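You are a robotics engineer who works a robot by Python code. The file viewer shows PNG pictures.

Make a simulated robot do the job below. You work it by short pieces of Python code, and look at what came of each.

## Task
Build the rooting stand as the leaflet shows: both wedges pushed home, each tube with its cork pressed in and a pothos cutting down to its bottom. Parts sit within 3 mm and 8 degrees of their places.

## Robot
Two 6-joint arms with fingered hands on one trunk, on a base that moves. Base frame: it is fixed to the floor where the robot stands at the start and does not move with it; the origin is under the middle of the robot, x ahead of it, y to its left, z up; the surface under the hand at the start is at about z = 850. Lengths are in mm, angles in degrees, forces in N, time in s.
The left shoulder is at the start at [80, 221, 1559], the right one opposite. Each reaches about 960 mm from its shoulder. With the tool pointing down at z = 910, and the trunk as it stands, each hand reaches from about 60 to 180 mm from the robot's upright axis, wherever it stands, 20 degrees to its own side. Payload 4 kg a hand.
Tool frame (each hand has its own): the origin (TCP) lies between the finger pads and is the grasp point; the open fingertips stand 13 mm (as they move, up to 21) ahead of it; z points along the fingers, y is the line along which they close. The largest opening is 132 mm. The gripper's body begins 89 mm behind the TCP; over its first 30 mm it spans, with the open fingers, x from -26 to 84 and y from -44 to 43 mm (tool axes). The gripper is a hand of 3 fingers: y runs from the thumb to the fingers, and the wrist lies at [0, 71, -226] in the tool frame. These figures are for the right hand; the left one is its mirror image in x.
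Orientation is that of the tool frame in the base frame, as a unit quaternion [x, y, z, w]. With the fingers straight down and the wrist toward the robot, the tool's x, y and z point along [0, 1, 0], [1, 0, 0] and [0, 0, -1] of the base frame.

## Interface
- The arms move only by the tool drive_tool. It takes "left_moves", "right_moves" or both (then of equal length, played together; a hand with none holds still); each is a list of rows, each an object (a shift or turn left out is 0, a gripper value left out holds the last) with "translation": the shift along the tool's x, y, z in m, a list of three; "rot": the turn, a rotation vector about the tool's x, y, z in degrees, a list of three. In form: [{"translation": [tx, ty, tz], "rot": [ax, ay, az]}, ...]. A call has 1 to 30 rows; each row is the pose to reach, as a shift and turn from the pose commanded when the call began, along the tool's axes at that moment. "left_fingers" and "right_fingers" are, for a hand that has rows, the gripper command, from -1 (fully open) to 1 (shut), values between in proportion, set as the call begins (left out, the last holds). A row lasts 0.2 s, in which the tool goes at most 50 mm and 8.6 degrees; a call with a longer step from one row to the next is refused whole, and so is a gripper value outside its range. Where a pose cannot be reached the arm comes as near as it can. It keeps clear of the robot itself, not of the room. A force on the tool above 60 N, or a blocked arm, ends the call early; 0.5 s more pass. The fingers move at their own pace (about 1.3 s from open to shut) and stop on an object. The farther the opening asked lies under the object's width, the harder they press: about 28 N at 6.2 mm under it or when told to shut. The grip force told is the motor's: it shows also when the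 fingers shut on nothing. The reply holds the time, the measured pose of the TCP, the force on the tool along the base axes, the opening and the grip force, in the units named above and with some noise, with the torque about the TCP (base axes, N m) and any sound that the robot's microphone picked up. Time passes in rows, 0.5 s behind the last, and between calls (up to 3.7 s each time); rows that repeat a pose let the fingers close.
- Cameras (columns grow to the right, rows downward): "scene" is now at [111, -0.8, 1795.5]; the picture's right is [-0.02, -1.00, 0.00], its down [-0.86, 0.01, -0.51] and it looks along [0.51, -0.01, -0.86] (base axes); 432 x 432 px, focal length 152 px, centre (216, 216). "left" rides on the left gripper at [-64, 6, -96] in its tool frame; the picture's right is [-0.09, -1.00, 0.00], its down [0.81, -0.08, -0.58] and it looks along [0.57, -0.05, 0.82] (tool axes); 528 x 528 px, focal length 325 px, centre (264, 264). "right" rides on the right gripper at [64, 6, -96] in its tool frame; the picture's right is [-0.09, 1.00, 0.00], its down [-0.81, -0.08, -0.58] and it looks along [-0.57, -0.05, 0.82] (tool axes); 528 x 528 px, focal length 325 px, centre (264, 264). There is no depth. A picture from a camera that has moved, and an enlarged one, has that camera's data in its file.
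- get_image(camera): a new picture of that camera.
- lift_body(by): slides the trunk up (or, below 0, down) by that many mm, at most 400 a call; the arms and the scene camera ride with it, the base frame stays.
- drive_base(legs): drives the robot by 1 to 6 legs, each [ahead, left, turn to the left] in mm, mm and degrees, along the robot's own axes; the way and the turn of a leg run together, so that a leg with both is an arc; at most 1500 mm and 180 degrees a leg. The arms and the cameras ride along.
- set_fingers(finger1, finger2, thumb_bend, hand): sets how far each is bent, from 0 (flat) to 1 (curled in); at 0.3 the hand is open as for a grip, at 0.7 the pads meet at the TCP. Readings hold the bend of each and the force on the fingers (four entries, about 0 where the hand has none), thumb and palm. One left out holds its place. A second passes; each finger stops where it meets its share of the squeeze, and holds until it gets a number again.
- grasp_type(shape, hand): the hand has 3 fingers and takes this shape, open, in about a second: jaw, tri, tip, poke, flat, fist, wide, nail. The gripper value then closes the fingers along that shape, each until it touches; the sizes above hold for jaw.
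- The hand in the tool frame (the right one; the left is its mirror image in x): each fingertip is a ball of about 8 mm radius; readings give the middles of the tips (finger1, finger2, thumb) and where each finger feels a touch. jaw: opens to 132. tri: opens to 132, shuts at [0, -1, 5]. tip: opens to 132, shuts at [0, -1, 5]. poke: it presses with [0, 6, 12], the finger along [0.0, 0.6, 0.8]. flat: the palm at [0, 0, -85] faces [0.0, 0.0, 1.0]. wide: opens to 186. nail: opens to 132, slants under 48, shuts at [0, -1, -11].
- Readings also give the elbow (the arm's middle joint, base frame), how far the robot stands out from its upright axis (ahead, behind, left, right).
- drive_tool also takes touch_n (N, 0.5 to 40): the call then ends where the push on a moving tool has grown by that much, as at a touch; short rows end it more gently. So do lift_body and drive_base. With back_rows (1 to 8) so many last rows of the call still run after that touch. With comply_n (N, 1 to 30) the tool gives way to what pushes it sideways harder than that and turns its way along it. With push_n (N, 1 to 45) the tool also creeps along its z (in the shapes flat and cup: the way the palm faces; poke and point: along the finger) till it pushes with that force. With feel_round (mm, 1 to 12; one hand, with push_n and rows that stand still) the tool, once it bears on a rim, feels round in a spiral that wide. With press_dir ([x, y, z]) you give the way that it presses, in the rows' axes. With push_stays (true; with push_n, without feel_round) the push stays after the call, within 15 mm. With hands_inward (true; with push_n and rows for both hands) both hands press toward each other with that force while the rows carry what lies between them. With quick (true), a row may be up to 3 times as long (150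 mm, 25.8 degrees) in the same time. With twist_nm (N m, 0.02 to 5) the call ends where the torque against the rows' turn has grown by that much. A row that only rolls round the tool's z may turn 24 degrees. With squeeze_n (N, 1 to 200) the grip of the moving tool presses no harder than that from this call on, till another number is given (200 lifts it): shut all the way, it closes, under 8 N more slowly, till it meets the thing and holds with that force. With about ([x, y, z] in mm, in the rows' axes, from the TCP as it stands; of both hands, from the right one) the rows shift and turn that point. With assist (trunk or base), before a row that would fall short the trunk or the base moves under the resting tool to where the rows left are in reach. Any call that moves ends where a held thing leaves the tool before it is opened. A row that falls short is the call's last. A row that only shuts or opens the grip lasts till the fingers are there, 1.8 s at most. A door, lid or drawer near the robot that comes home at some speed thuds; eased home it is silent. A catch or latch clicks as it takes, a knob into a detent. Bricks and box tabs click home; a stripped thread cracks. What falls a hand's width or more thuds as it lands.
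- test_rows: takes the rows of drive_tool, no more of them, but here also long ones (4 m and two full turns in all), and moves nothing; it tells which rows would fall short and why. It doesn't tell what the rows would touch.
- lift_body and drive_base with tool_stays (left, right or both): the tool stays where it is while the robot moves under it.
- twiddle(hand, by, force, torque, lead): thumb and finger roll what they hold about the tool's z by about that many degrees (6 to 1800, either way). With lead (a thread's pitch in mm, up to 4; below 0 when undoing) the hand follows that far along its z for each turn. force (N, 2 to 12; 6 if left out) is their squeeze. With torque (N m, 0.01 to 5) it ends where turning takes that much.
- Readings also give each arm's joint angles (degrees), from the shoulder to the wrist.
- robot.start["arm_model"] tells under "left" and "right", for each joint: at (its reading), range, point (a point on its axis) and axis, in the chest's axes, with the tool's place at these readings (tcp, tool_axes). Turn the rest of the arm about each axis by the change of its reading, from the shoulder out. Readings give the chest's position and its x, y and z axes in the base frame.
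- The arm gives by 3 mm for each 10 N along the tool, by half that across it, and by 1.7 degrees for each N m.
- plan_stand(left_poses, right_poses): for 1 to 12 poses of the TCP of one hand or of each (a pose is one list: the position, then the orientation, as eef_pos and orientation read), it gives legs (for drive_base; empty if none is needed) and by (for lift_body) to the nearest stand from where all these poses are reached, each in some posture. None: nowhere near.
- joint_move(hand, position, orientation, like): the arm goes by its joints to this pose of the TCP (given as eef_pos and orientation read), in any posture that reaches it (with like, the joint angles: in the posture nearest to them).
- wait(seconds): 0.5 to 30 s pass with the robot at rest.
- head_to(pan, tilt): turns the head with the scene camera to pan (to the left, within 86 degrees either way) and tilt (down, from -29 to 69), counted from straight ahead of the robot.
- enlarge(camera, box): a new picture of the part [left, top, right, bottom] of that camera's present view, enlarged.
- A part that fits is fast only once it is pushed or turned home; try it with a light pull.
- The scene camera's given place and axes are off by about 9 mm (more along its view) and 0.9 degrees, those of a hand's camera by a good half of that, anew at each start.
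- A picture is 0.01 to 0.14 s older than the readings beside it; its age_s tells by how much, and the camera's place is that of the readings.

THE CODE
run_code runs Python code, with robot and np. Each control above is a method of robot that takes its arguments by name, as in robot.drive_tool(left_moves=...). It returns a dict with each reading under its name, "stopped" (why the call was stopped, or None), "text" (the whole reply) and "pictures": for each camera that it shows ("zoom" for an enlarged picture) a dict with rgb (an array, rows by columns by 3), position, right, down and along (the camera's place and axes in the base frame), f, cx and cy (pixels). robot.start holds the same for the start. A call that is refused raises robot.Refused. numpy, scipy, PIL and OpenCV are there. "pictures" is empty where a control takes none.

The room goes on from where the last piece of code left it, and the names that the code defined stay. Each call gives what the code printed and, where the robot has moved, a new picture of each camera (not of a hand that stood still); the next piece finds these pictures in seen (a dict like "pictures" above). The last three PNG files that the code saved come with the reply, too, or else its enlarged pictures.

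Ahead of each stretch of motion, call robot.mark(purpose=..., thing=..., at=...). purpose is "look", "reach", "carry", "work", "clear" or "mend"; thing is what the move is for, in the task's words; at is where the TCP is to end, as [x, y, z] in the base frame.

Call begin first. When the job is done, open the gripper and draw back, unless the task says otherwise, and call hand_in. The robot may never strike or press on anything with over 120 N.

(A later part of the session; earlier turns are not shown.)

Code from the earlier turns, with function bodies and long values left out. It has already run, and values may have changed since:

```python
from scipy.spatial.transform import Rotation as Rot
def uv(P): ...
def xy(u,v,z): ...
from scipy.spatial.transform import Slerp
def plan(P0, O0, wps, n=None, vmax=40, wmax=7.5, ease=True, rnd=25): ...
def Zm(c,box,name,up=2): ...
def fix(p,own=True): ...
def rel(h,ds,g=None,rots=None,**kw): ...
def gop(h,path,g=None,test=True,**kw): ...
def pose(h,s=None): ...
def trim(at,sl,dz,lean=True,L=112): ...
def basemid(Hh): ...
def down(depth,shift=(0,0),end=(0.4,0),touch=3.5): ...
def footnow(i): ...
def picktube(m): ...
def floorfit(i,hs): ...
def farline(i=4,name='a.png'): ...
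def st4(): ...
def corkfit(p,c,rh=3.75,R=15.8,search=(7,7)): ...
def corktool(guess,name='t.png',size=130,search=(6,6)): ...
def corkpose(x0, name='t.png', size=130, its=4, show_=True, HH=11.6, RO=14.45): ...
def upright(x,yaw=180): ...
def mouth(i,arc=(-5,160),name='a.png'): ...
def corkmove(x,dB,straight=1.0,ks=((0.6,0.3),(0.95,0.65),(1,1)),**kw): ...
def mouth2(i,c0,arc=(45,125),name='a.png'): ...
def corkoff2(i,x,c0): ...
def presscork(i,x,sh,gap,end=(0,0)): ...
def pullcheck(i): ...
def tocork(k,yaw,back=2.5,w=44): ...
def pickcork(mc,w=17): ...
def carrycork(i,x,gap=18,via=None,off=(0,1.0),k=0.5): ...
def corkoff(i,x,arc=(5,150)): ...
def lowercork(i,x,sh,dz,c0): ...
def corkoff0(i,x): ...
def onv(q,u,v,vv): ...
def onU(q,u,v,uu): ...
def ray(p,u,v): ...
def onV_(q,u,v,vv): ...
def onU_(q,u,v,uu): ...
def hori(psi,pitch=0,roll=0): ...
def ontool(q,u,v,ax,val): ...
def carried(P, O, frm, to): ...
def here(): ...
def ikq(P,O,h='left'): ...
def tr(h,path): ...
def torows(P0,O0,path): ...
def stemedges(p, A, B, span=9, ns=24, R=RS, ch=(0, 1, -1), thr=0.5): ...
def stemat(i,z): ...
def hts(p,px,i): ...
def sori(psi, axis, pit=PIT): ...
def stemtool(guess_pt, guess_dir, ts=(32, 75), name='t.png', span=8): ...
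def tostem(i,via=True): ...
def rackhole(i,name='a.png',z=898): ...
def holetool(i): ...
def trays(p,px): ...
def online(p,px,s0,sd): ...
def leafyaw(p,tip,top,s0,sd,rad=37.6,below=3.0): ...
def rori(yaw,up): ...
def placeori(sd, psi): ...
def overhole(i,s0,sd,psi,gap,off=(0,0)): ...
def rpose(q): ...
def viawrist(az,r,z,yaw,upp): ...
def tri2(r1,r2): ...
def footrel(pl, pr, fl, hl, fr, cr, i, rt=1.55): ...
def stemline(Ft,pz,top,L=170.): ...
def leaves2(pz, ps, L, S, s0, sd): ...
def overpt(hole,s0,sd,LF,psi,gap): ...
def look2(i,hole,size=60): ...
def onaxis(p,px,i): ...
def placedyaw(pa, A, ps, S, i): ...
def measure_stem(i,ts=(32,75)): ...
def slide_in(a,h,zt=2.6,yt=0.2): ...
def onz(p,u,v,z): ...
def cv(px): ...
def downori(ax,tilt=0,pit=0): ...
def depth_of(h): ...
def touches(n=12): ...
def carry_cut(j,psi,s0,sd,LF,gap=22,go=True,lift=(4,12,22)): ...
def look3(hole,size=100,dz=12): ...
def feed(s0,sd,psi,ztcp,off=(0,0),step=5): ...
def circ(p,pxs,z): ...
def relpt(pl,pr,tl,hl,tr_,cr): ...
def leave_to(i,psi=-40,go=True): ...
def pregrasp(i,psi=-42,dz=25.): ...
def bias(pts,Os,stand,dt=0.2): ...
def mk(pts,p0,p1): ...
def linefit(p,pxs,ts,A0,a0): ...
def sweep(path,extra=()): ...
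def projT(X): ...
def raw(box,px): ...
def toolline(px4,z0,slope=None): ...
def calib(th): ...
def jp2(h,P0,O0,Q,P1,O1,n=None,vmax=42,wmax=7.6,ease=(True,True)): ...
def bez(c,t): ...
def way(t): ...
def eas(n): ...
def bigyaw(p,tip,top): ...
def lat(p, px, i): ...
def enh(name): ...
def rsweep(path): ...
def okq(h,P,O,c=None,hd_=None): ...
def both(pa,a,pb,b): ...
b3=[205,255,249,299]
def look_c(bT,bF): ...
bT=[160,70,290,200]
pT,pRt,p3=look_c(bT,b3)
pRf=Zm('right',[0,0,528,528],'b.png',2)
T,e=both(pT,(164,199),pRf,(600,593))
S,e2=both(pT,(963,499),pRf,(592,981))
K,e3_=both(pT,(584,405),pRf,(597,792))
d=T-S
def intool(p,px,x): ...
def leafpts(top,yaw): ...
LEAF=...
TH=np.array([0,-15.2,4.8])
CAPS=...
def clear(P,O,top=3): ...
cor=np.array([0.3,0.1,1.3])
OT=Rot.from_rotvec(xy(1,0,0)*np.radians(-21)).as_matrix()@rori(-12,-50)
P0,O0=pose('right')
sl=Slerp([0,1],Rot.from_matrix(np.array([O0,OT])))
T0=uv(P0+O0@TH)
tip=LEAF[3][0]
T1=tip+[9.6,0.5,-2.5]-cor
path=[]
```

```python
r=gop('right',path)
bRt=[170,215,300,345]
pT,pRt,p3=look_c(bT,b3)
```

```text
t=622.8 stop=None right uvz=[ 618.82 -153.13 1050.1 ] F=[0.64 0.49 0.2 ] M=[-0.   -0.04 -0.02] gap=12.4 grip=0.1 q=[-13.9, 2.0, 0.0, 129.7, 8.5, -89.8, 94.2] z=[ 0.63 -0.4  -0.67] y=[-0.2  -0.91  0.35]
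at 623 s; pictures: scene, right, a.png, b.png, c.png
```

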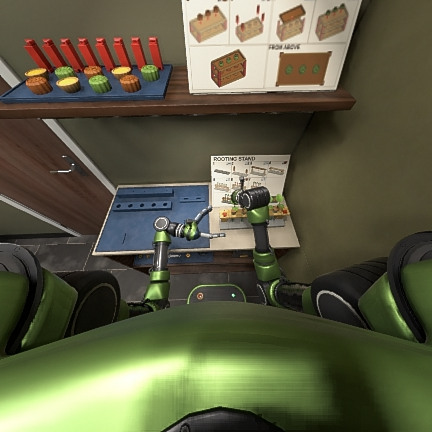

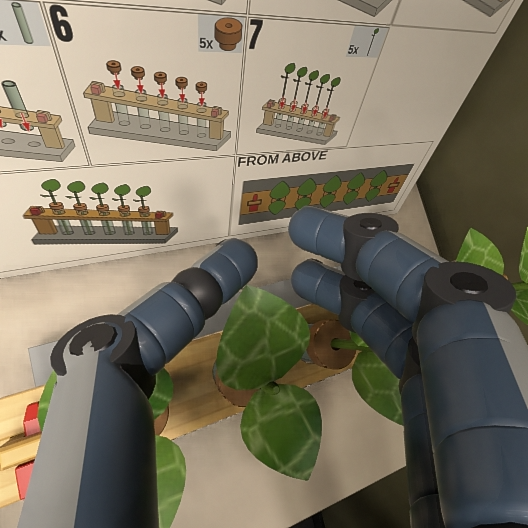

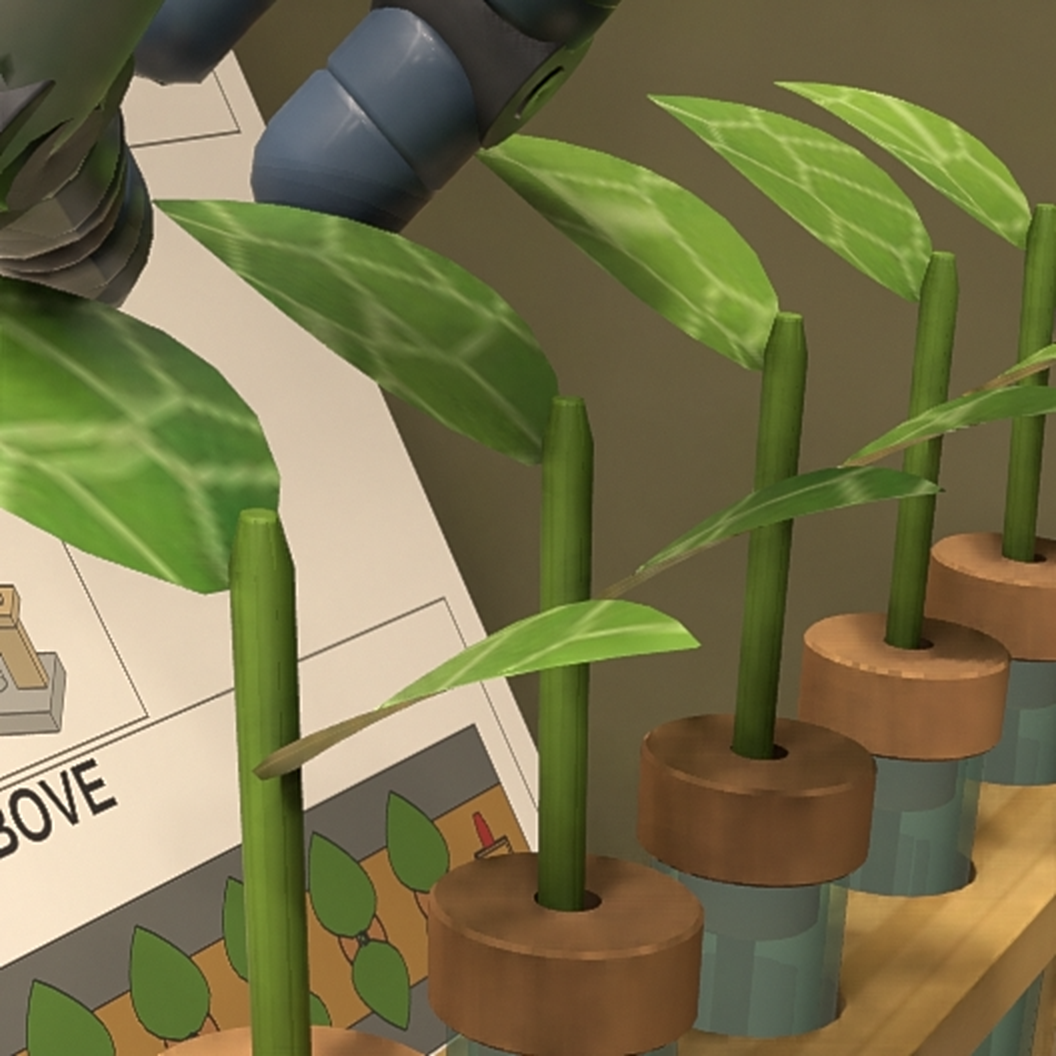

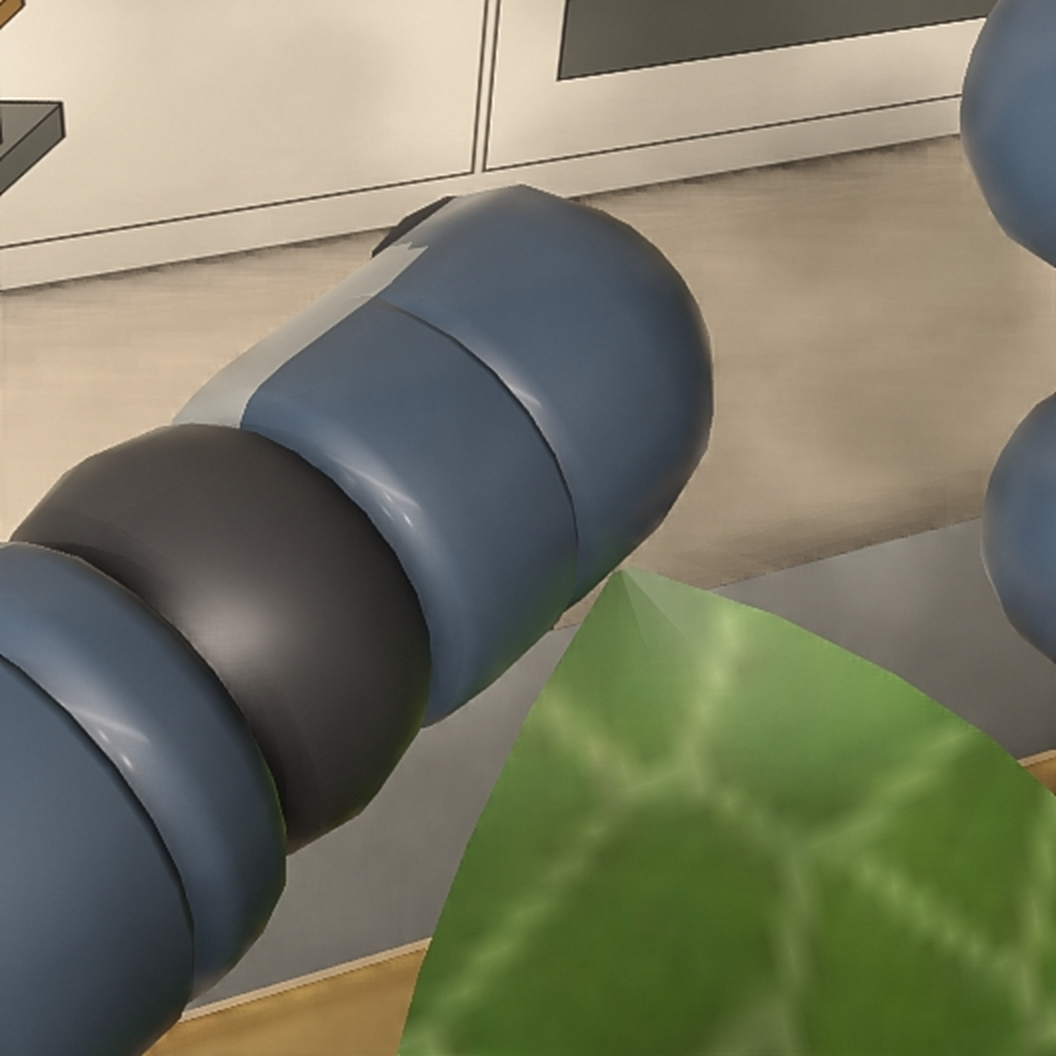

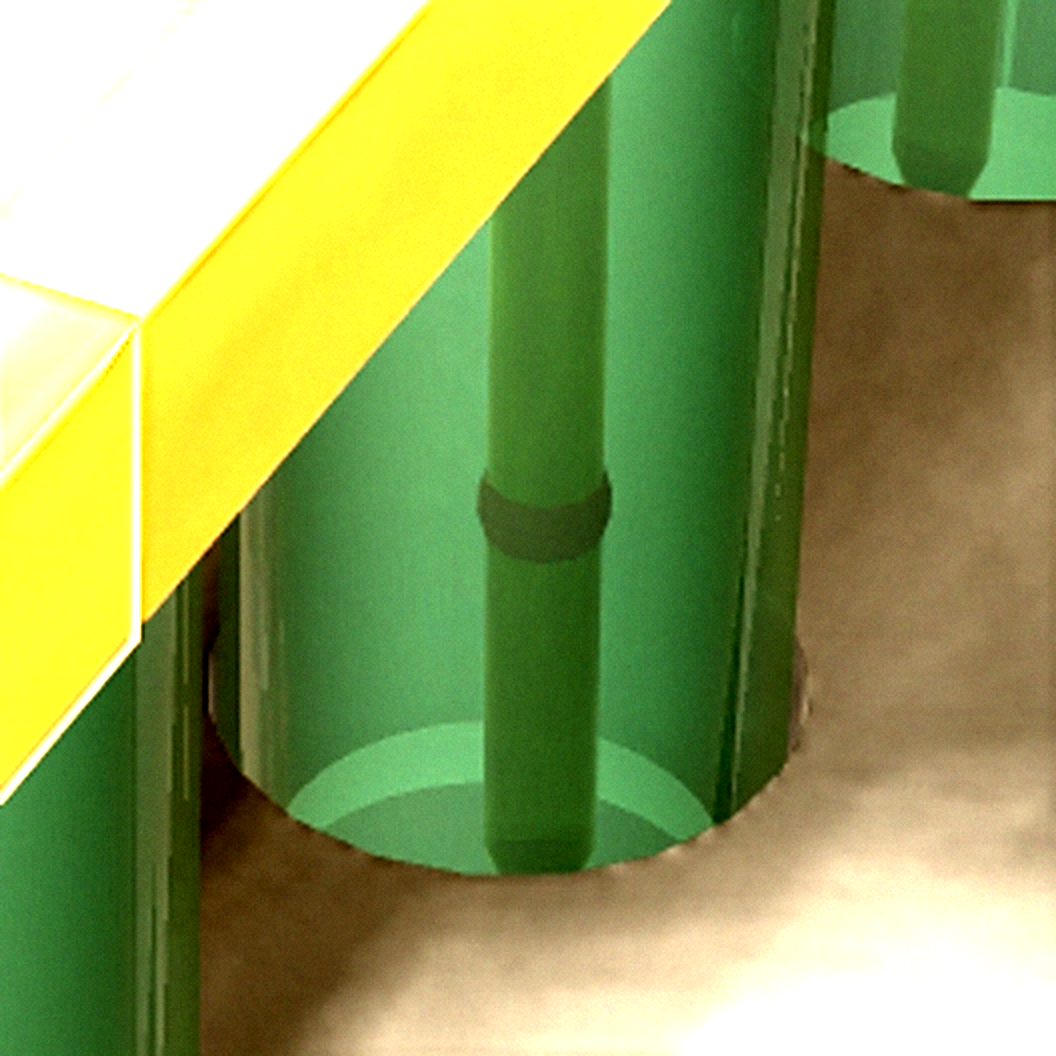

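```python
r=rel('right',[(-1.8,0,0.2),(-3.6,0,0.6)])
pT=Zm('left',bT,'a.png',2); pRf=Zm('right',[0,0,528,528],'b.png',2); p3=Zm('left',b3,'c.png',2); enh('c.png')
```

```text
t=623.7 stop=None right uvz=[ 614.87 -152.55 1050.27] F=[ 0.16 -0.48 -0.9 ] M=[-0.01  0.04  0.  ] gap=12.4 grip=0.1 q=[-14.3, 1.4, 0.0, 130.3, 8.3, -89.9, 94.5] z=[ 0.63 -0.4  -0.67] y=[-0.2  -0.91  0.35]
at 624 s; pictures: scene, right, a.png, b.png, c.png
```

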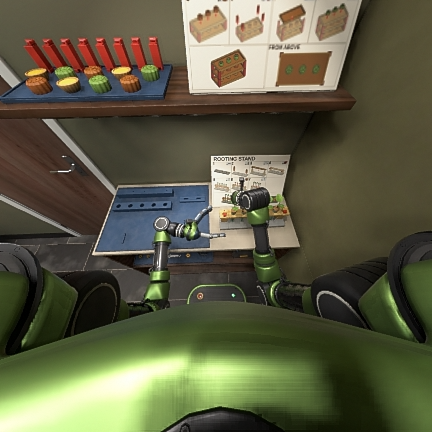

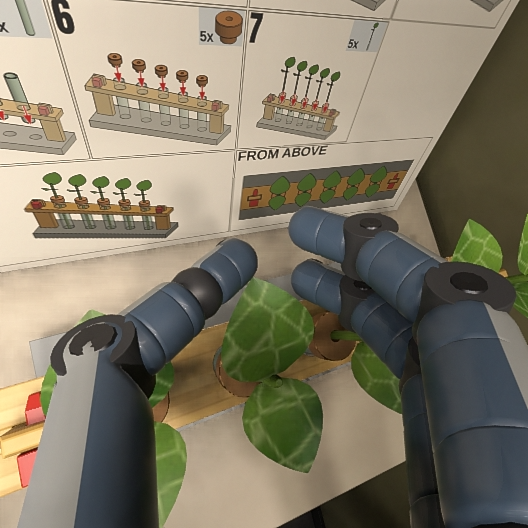

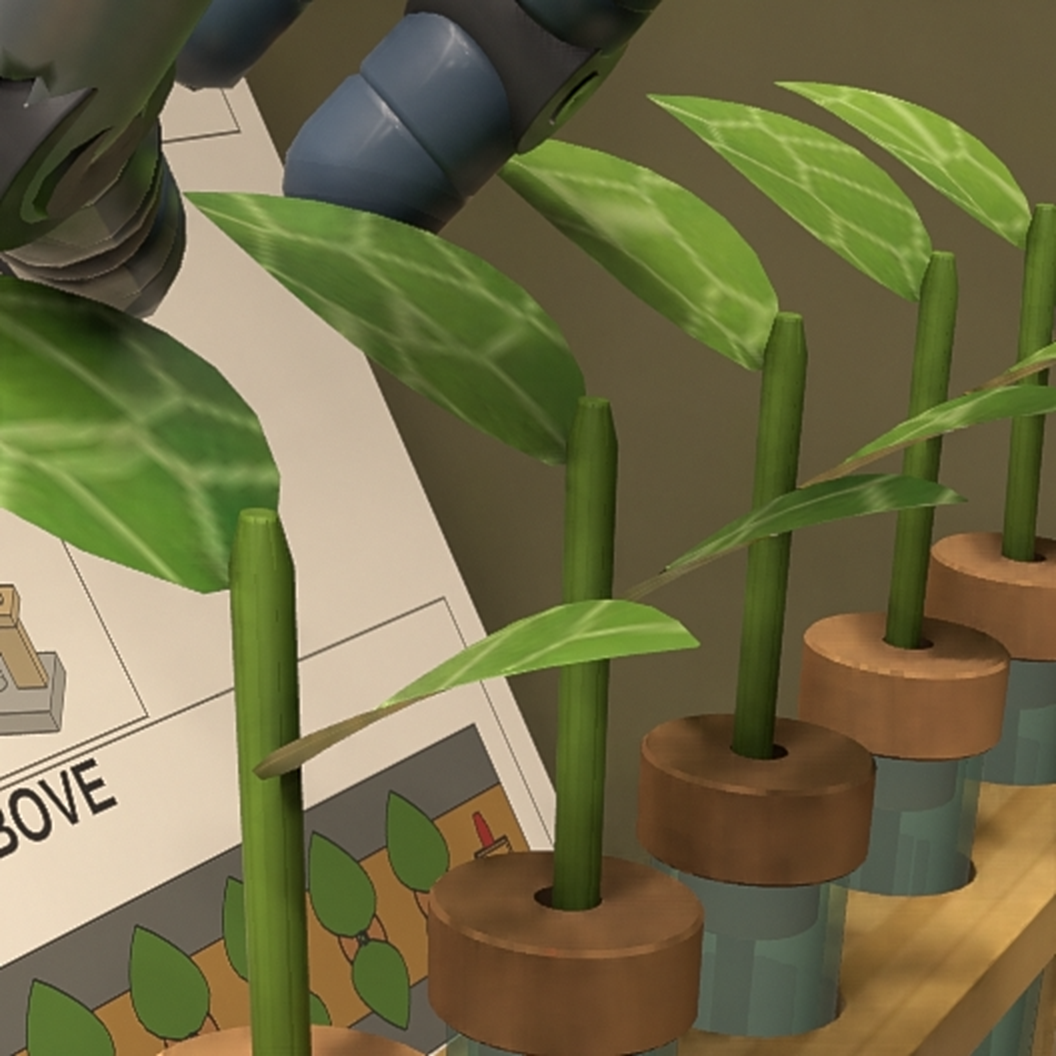

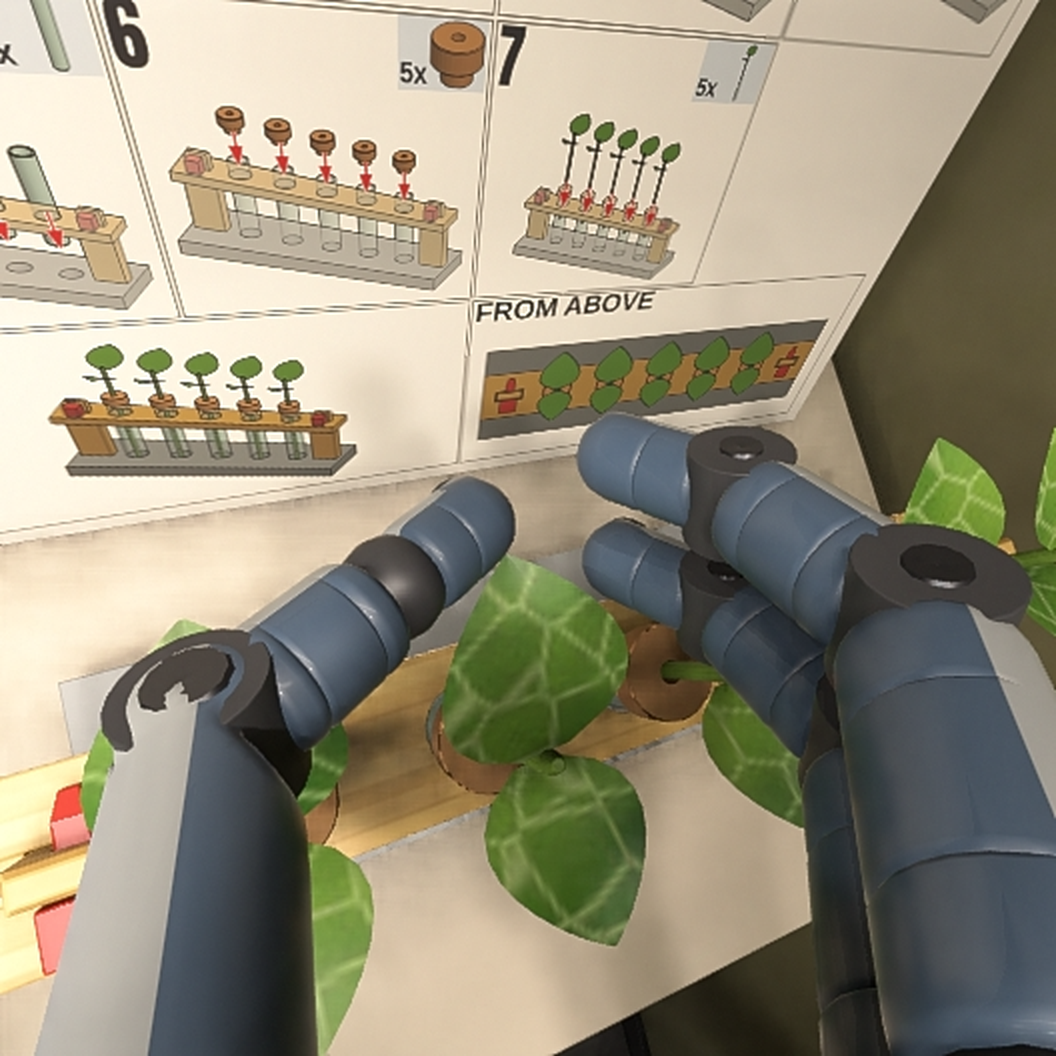

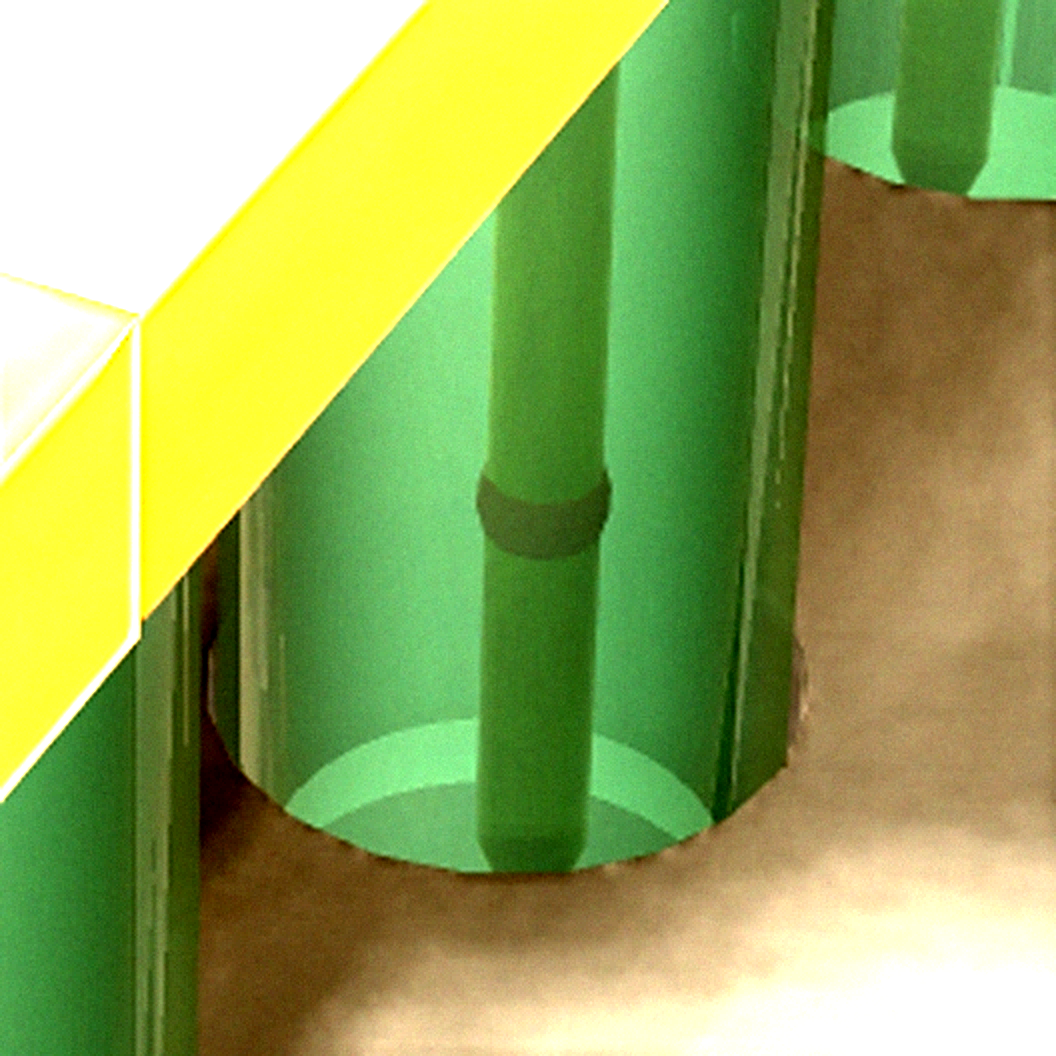

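```python
def state(pT,a,pRf,b,pF,i,e,pts):
    X=[both(pT,x,pRf,y) for x,y in zip(a,b)]; d=X[0][0]-X[1][0]
    print([(x.round(1).tolist(),round(m,2)) for x,m in X],'yaw',np.degrees(np.arctan2(d[1],d[0])).round(1))
    print([(round(lat(pF,q,i)[0]-lat(pF,e,i)[0]+13.2,2),round(lat(pF,q,i)[2],1)) for q in pts])
    return [x for x,m in X]
_=state(pT,[(183,193),(968,499),(595,401)],pRf,[(507,555),(616,946),(556,766)],p3,3,(810,690),((556,200),(543,500),(532,830)))
```

```text
[([613.5, -144.4, 1046.5], np.float64(0.19)), ([533.9, -149.8, 1031.4], np.float64(0.26)), ([570.9, -146.8, 1034.4], np.float64(0.5))] yaw 3.9
[(np.float64(1.06), np.float64(898.0)), (np.float64(1.09), np.float64(882.1)), (np.float64(1.26), np.float64(863.4))]
at 624 s; pictures: none, as the robot has not moved
```

```python
r=rel('right',[(-0.9,-0.8,0.6)])
pT=Zm('left',bT,'a.png',2); pRf=Zm('right',[0,0,528,528],'b.png',2); p3=Zm('left',b3,'c.png',2); enh('c.png')
```

```text
t=624.3 stop=None right uvz=[ 613.46 -152.37 1051.18] F=[ 0.35 -0.36 -0.3 ] M=[0.01 0.   0.02] gap=12.4 grip=0.1 q=[-14.2, 1.4, 0.0, 130.4, 8.4, -90.0, 94.4] z=[ 0.63 -0.4  -0.67] y=[-0.2  -0.91  0.35]
at 624 s; pictures: scene, a.png, b.png, c.png
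```

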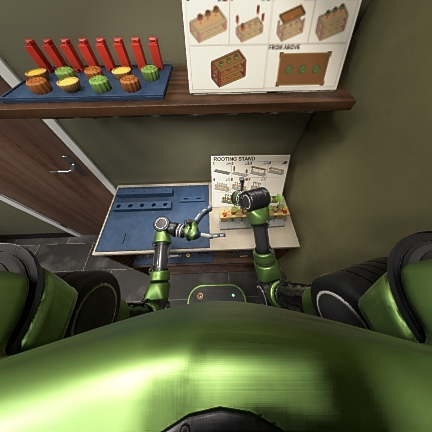

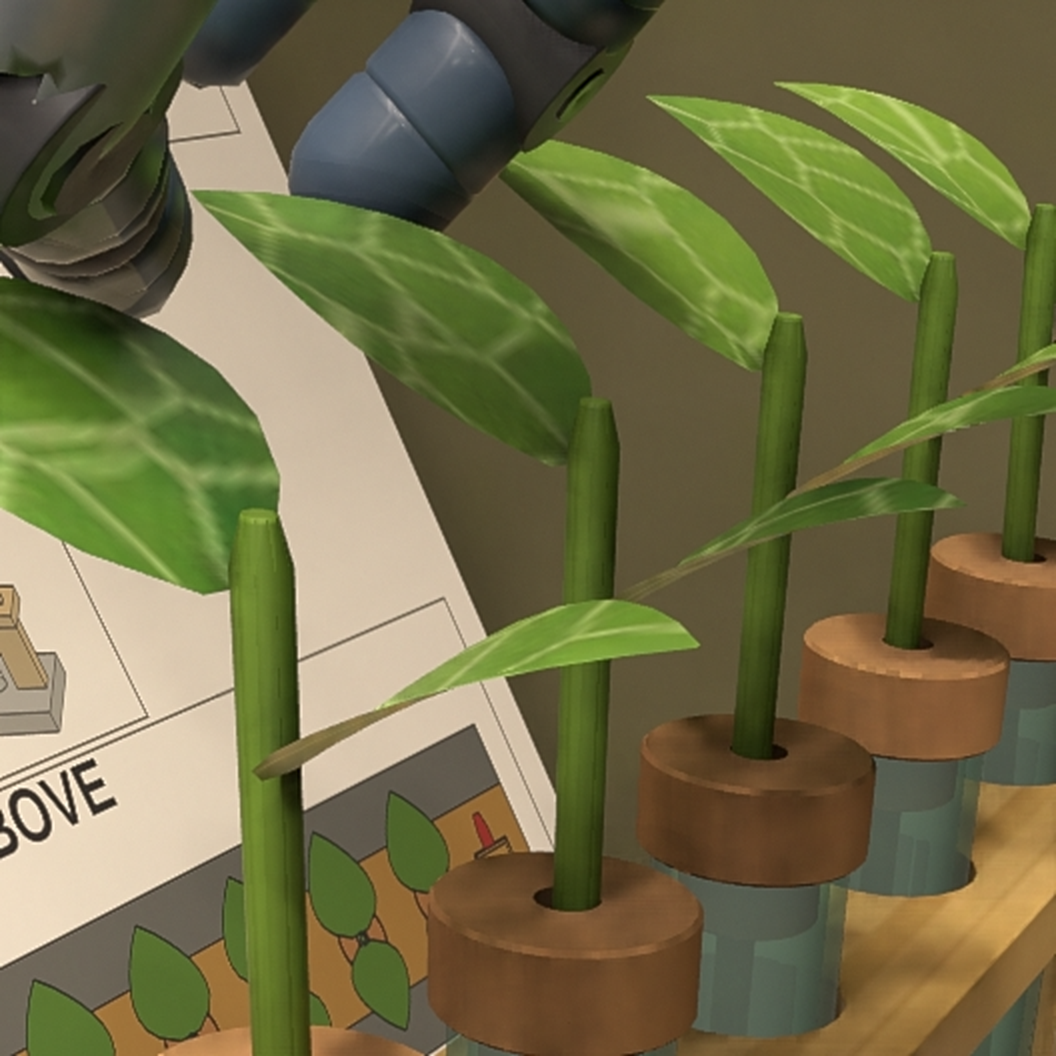

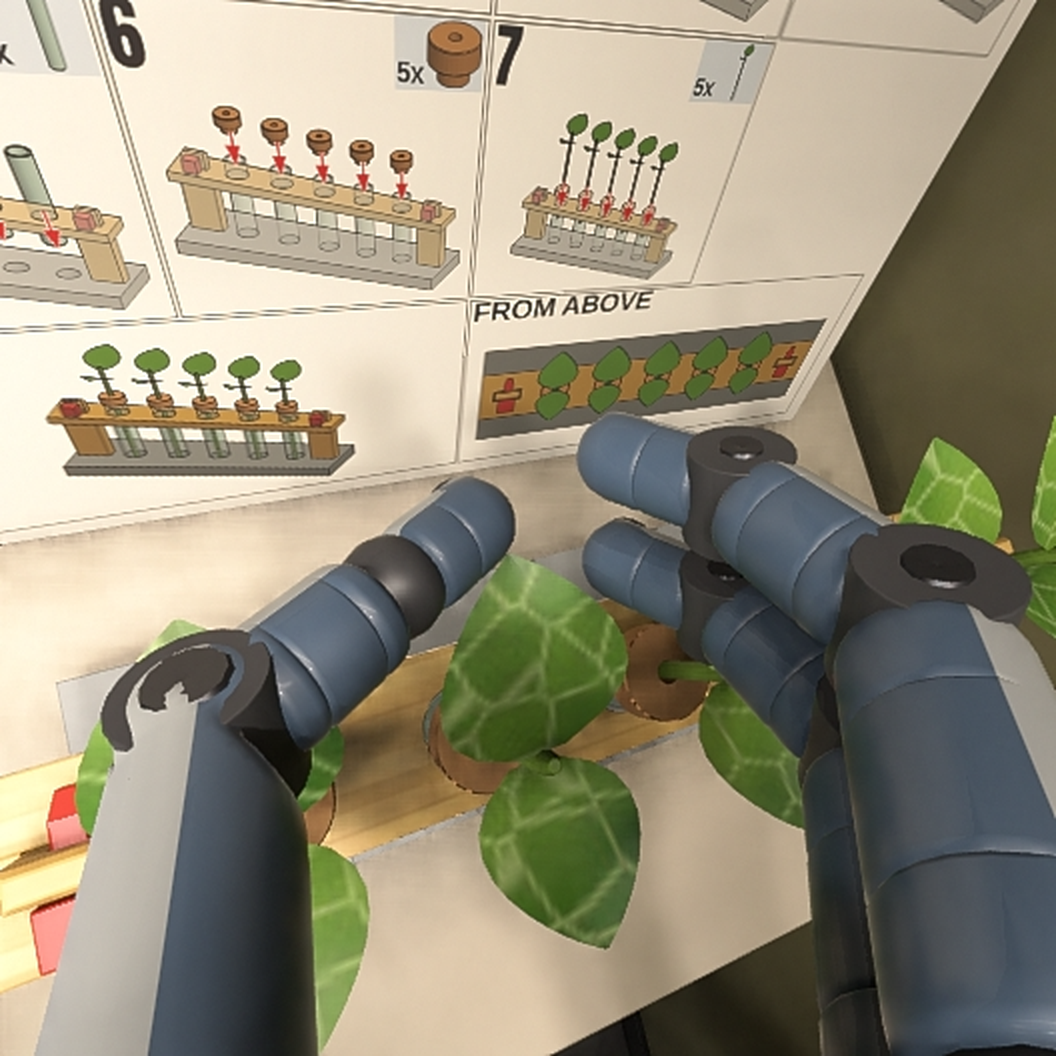

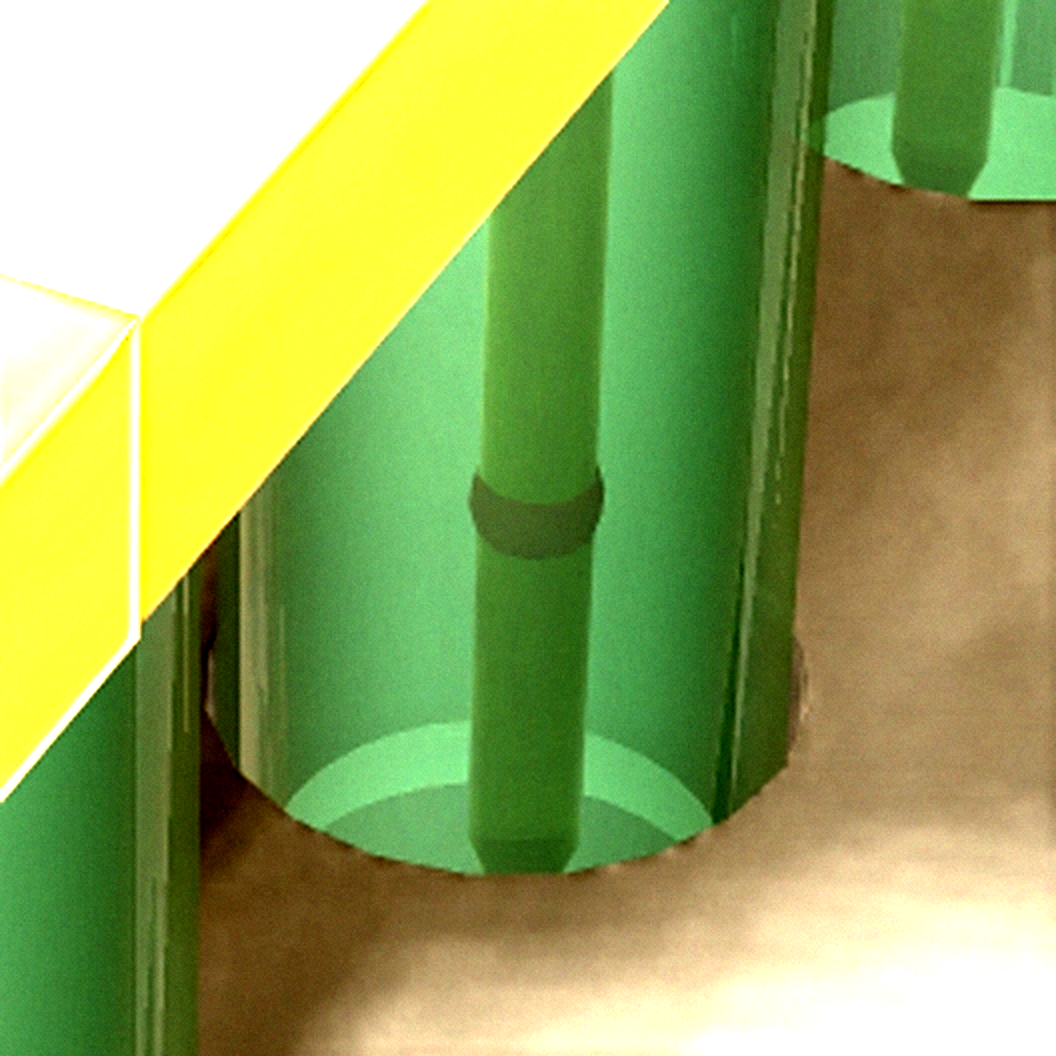

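```python
r=rel('right',[(-1.2,-0.3,0.7)])
pT=Zm('left',bT,'a.png',2); pRf=Zm('right',[0,0,528,528],'b.png',2); p3=Zm('left',b3,'c.png',2); enh('c.png')
```

```text
t=625.0 stop=None right uvz=[ 613.1  -154.99 1051.36] F=[-0.69  0.62 -0.5 ] M=[0.03 0.03 0.03] gap=12.4 grip=0.1 q=[-14.1, 1.3, 0.0, 130.8, 8.5, -90.3, 94.4] z=[ 0.63 -0.4  -0.67] y=[-0.2  -0.91  0.35]
at 625 s; pictures: scene, a.png, b.png, c.png
```

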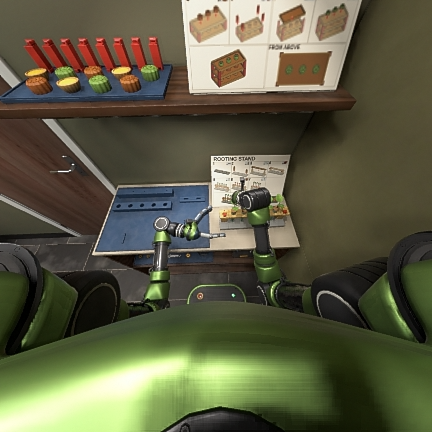

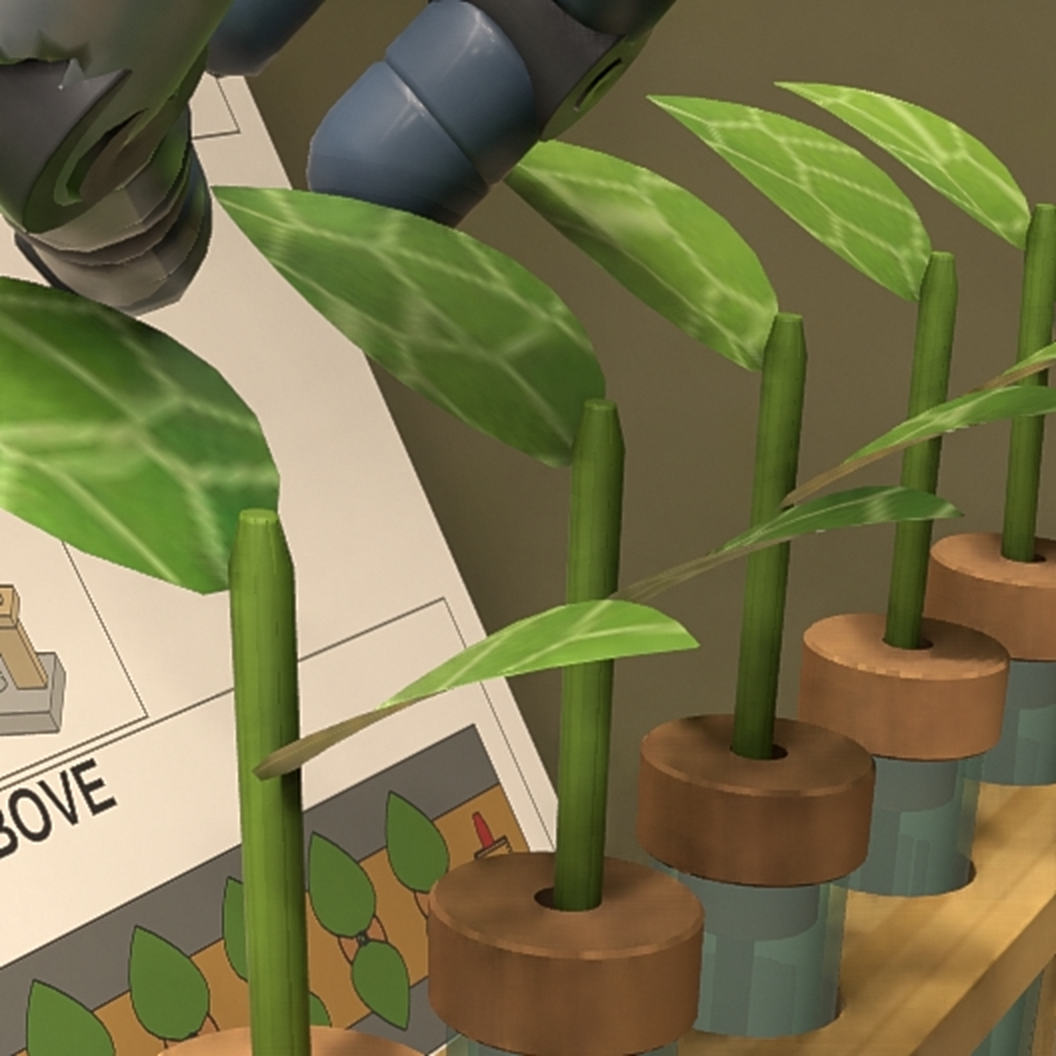

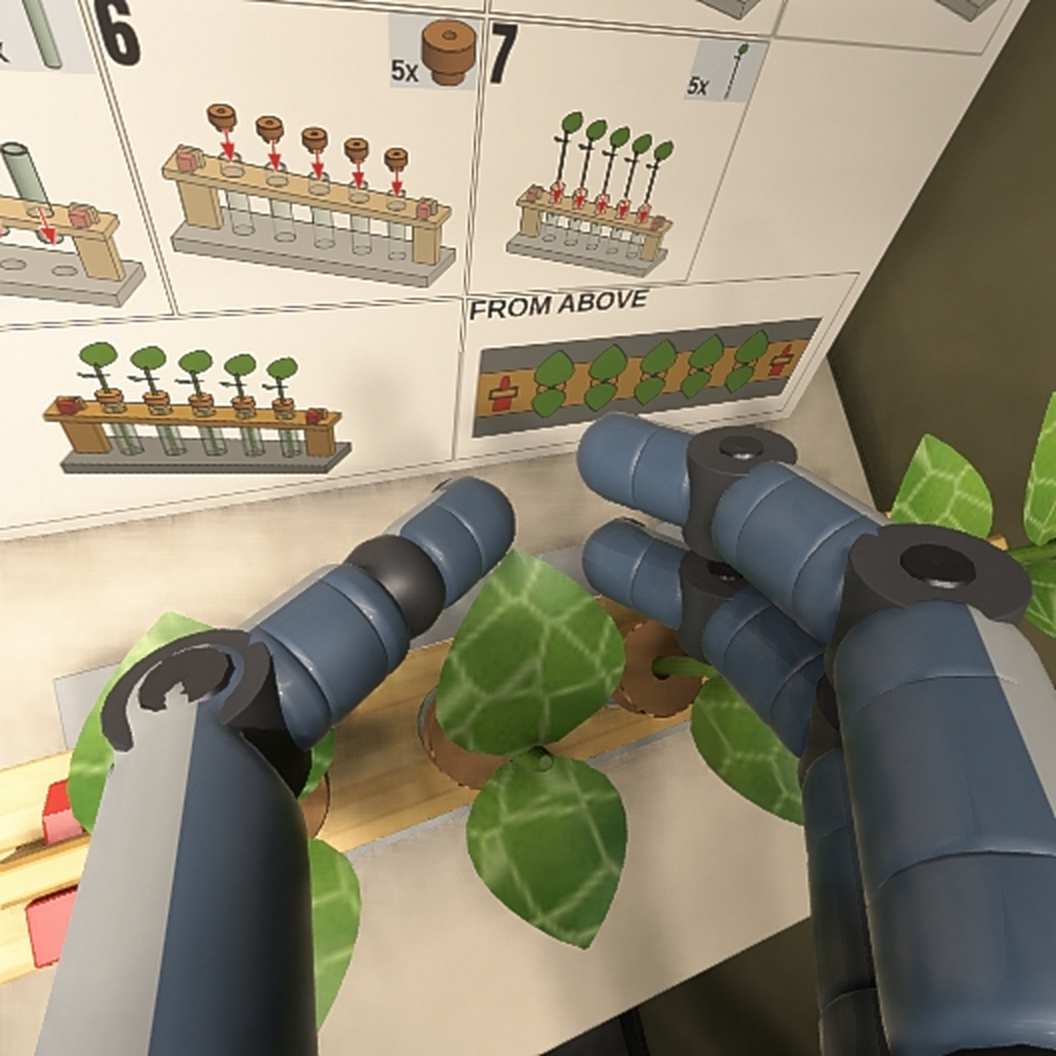

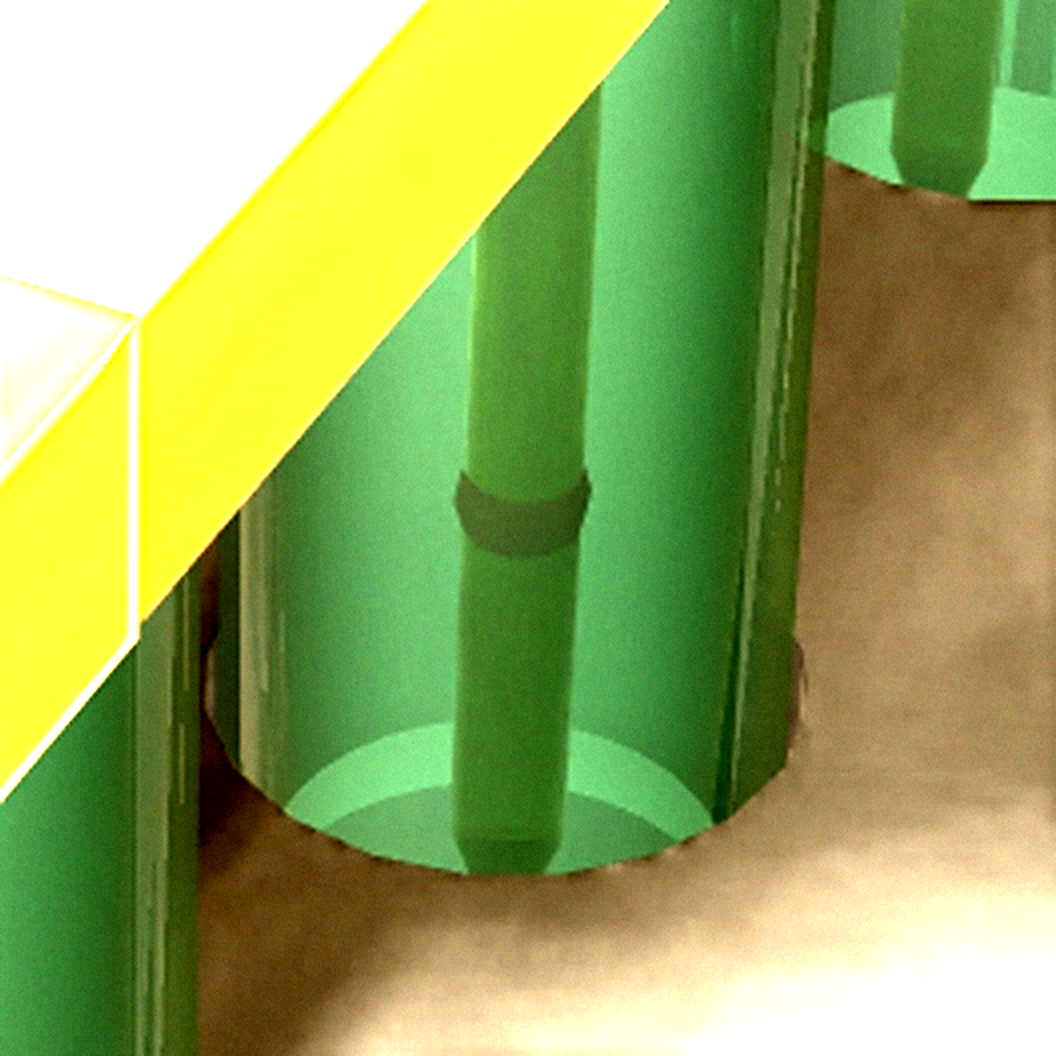

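```python
X3=state(pT,[(212,186),(965,516),(600,402)],pRf,[(512,549),(586,949),(544,762)],p3,3,(810,690),((534,220),(523,500),(508,830)))
P0,O0=pose('right'); print('thumb - tip',(uv(P0+O0@TH)-X3[0]).round(1))
LEAF[3]=leafpts(np.array([572.3,-146.5,1034]),1.2)
b0=[235,60,315,140]; pT0=Zm('left',b0,'a.png',2)
t0=lat(pT,(776,83),0); print('c0 tip',onaxis(pT,(1046,206),0))
tip0=LEAF[0][0]; print(tip0)
T0=uv(P0+O0@TH); T1=tip0+[10.6,1.0,-2.0]-cor
Q=[xy(*(T0+[6,1,2])),xy(*(T0+[17,-8,22])),xy(*(T1+[14,25,24])),xy(*(T1+[7,0,3])),xy(*T1)]
path=plan(P0,O0,[(q-OT@TH,OT) for q in Q],vmax=22,rnd=8)
for P,O in path: print(uv(P+O@TH).round(),clear(P,O,1))
print(tr('right',path))
```

```text
[([612.7, -148.2, 1046.9], np.float64(0.19)), ([533.1, -146.7, 1030.7], np.float64(0.36)), ([570.6, -147.3, 1034.4], np.float64(0.31))] yaw -1.1
[(np.float64(0.18), np.float64(897.1)), (np.float64(0.23), np.float64(882.2)), (np.float64(0.2), np.float64(863.5))]
thumb - tip [ 6.5  5.2 -4.1]
c0 tip [ 575.5 -313.6 1035. ]
[ 618.38 -311.38 1045.5 ]
[ 625. -143. 1047.] [(np.float64(2.2), 'thumb tip', 3, [-0.92, -0.31, -0.22])]
[ 634. -150. 1061.] [(np.float64(16.2), 'thumb tip', 3, [-0.69, -0.03, -0.72])]
[ 637. -168. 1065.] [(np.float64(16.0), 'low tip', 2, [-0.31, -0.2, -0.93])]
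[ 638. -190. 1065.] [(np.float64(21.2), 'low tip', 2, [-0.34, 0.52, -0.79])]
[ 639. -212. 1065.] [(np.float64(22.1), 'low tip', 1, [-0.36, -0.53, -0.77])]
[ 640. -234. 1066.] [(np.float64(17.5), 'low tip', 1, [-0.4, 0.16, -0.9])]
[ 641. -256. 1066.] [(np.float64(25.5), 'thumb tip', 1, [-0.76, -0.09, -0.64])]
[ 642. -278. 1066.] [(np.float64(18.1), 'low tip', 0, [-0.36, -0.2, -0.91])]
[ 640. -296. 1057.] [(np.float64(12.4), 'low tip', 0, [-0.39, 0.54, -0.75])]
[ 634. -309. 1046.] [(np.float64(7.8), 'thumb tip', 0, [-0.93, -0.33, -0.16])]
[ 629. -310. 1042.] [(np.float64(1.9), 'thumb tip', 0, [-0.91, -0.41, 0.09])]
every row is in reach
at 625 s; pictures: scene, a.png
```

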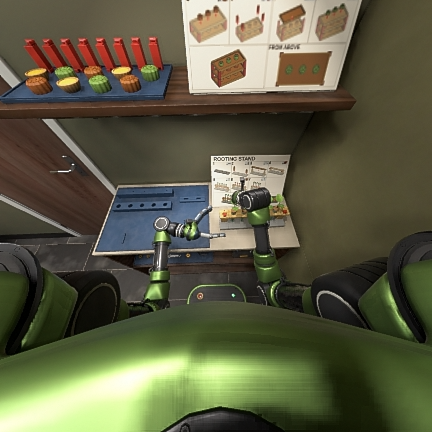

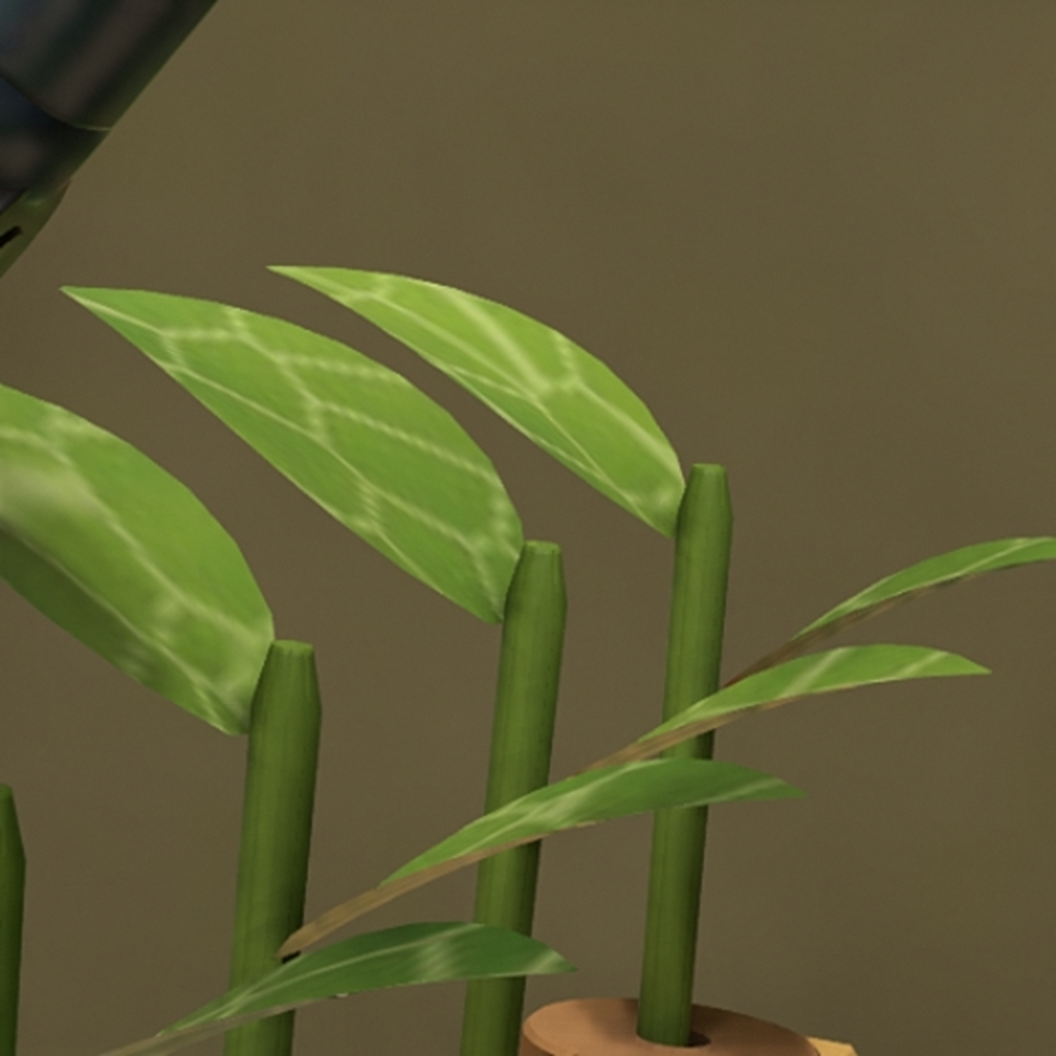

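```python
for yw,rl,pt in ((-25,25,50),(-30,28,50),(-25,30,55),(-30,30,55),(-35,35,55),(-25,22,58)):
    O=Rot.from_rotvec(xy(1,0,0)*np.radians(-rl)).as_matrix()@rori(yw,-pt)
    for dv,dz in ((-2,-2),):
        P=xy(*(tip0+[8.3,dv,dz]-cor))-O@TH
        c=clear(P,O,3); c2=[x for x in clear(P+xy(-7,0,2),O,12) if x[2]!=0][:1]
        print(yw,rl,pt,okq('right',P,O),[(float(a),b,i,n) for a,b,i,n in c],'after',[(float(a),b,i) for a,b,i,n in c2])
```

```text
-25 25 50 [  7.  -0.   0. 128.  12. -83.  83.] [(-0.5, 'thumb tip', 0, [-0.96, -0.23, 0.14]), (0.4, 'thumb 3', 1, [0.1, 0.11, -0.99]), (3.2, 'thumb 2', 1, [-0.1, 0.28, -0.95])] after [(4.2, 'thumb 3', 1)]
-30 28 50 [  4.  -2.   0. 128.   4. -78.  87.] [(-3.3, 'thumb 3', 1, [-0.07, 0.17, -0.98]), (-0.2, 'thumb tip', 0, [-0.97, -0.16, 0.18]), (-0.1, 'thumb 2', 1, [-0.09, 0.23, -0.97])] after [(-0.1, 'thumb 3', 1)]
-25 30 55 [  5.   2.   0. 127.   6. -88.  86.] [(-1.7, 'thumb 3', 1, [-0.01, 0.19, -0.98]), (-0.3, 'thumb tip', 0, [-0.97, -0.18, 0.17]), (1.4, 'thumb 2', 1, [-0.03, 0.27, -0.96])] after [(1.6, 'thumb 3', 1)]
-30 30 55 [  3.   1.   0. 127.   2. -84.  90.] [(-1.7, 'thumb 3', 1, [-0.31, 0.12, -0.94]), (-0.1, 'thumb tip', 0, [-0.98, -0.12, 0.18]), (1.5, 'thumb 2', 1, [-0.33, 0.2, -0.92])] after [(0.2, 'thumb 3', 1)]
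-35 35 55 [ -2.  -0.   0. 125.  -7. -78.  95.] [(-4.0, 'thumb 3', 1, [-0.72, -0.05, -0.7]), (-0.8, 'thumb 2', 1, [-0.79, 0.02, -0.62]), (0.2, 'thumb tip', 0, [-0.98, -0.04, 0.21])] after [(-5.4, 'thumb 3', 1)]
-25 22 58 [  9.   6.   0. 126.  15. -93.  90.] [(-0.3, 'thumb tip', 0, [-0.98, -0.16, 0.1]), (2.8, 'low tip', 0, [-0.19, 0.82, -0.55]), (7.0, 'thumb 2', 0, [-0.65, -0.67, -0.37])] after [(9.9, 'thumb 3', 1)]
at 625 s; pictures: none, as the robot has not moved
```

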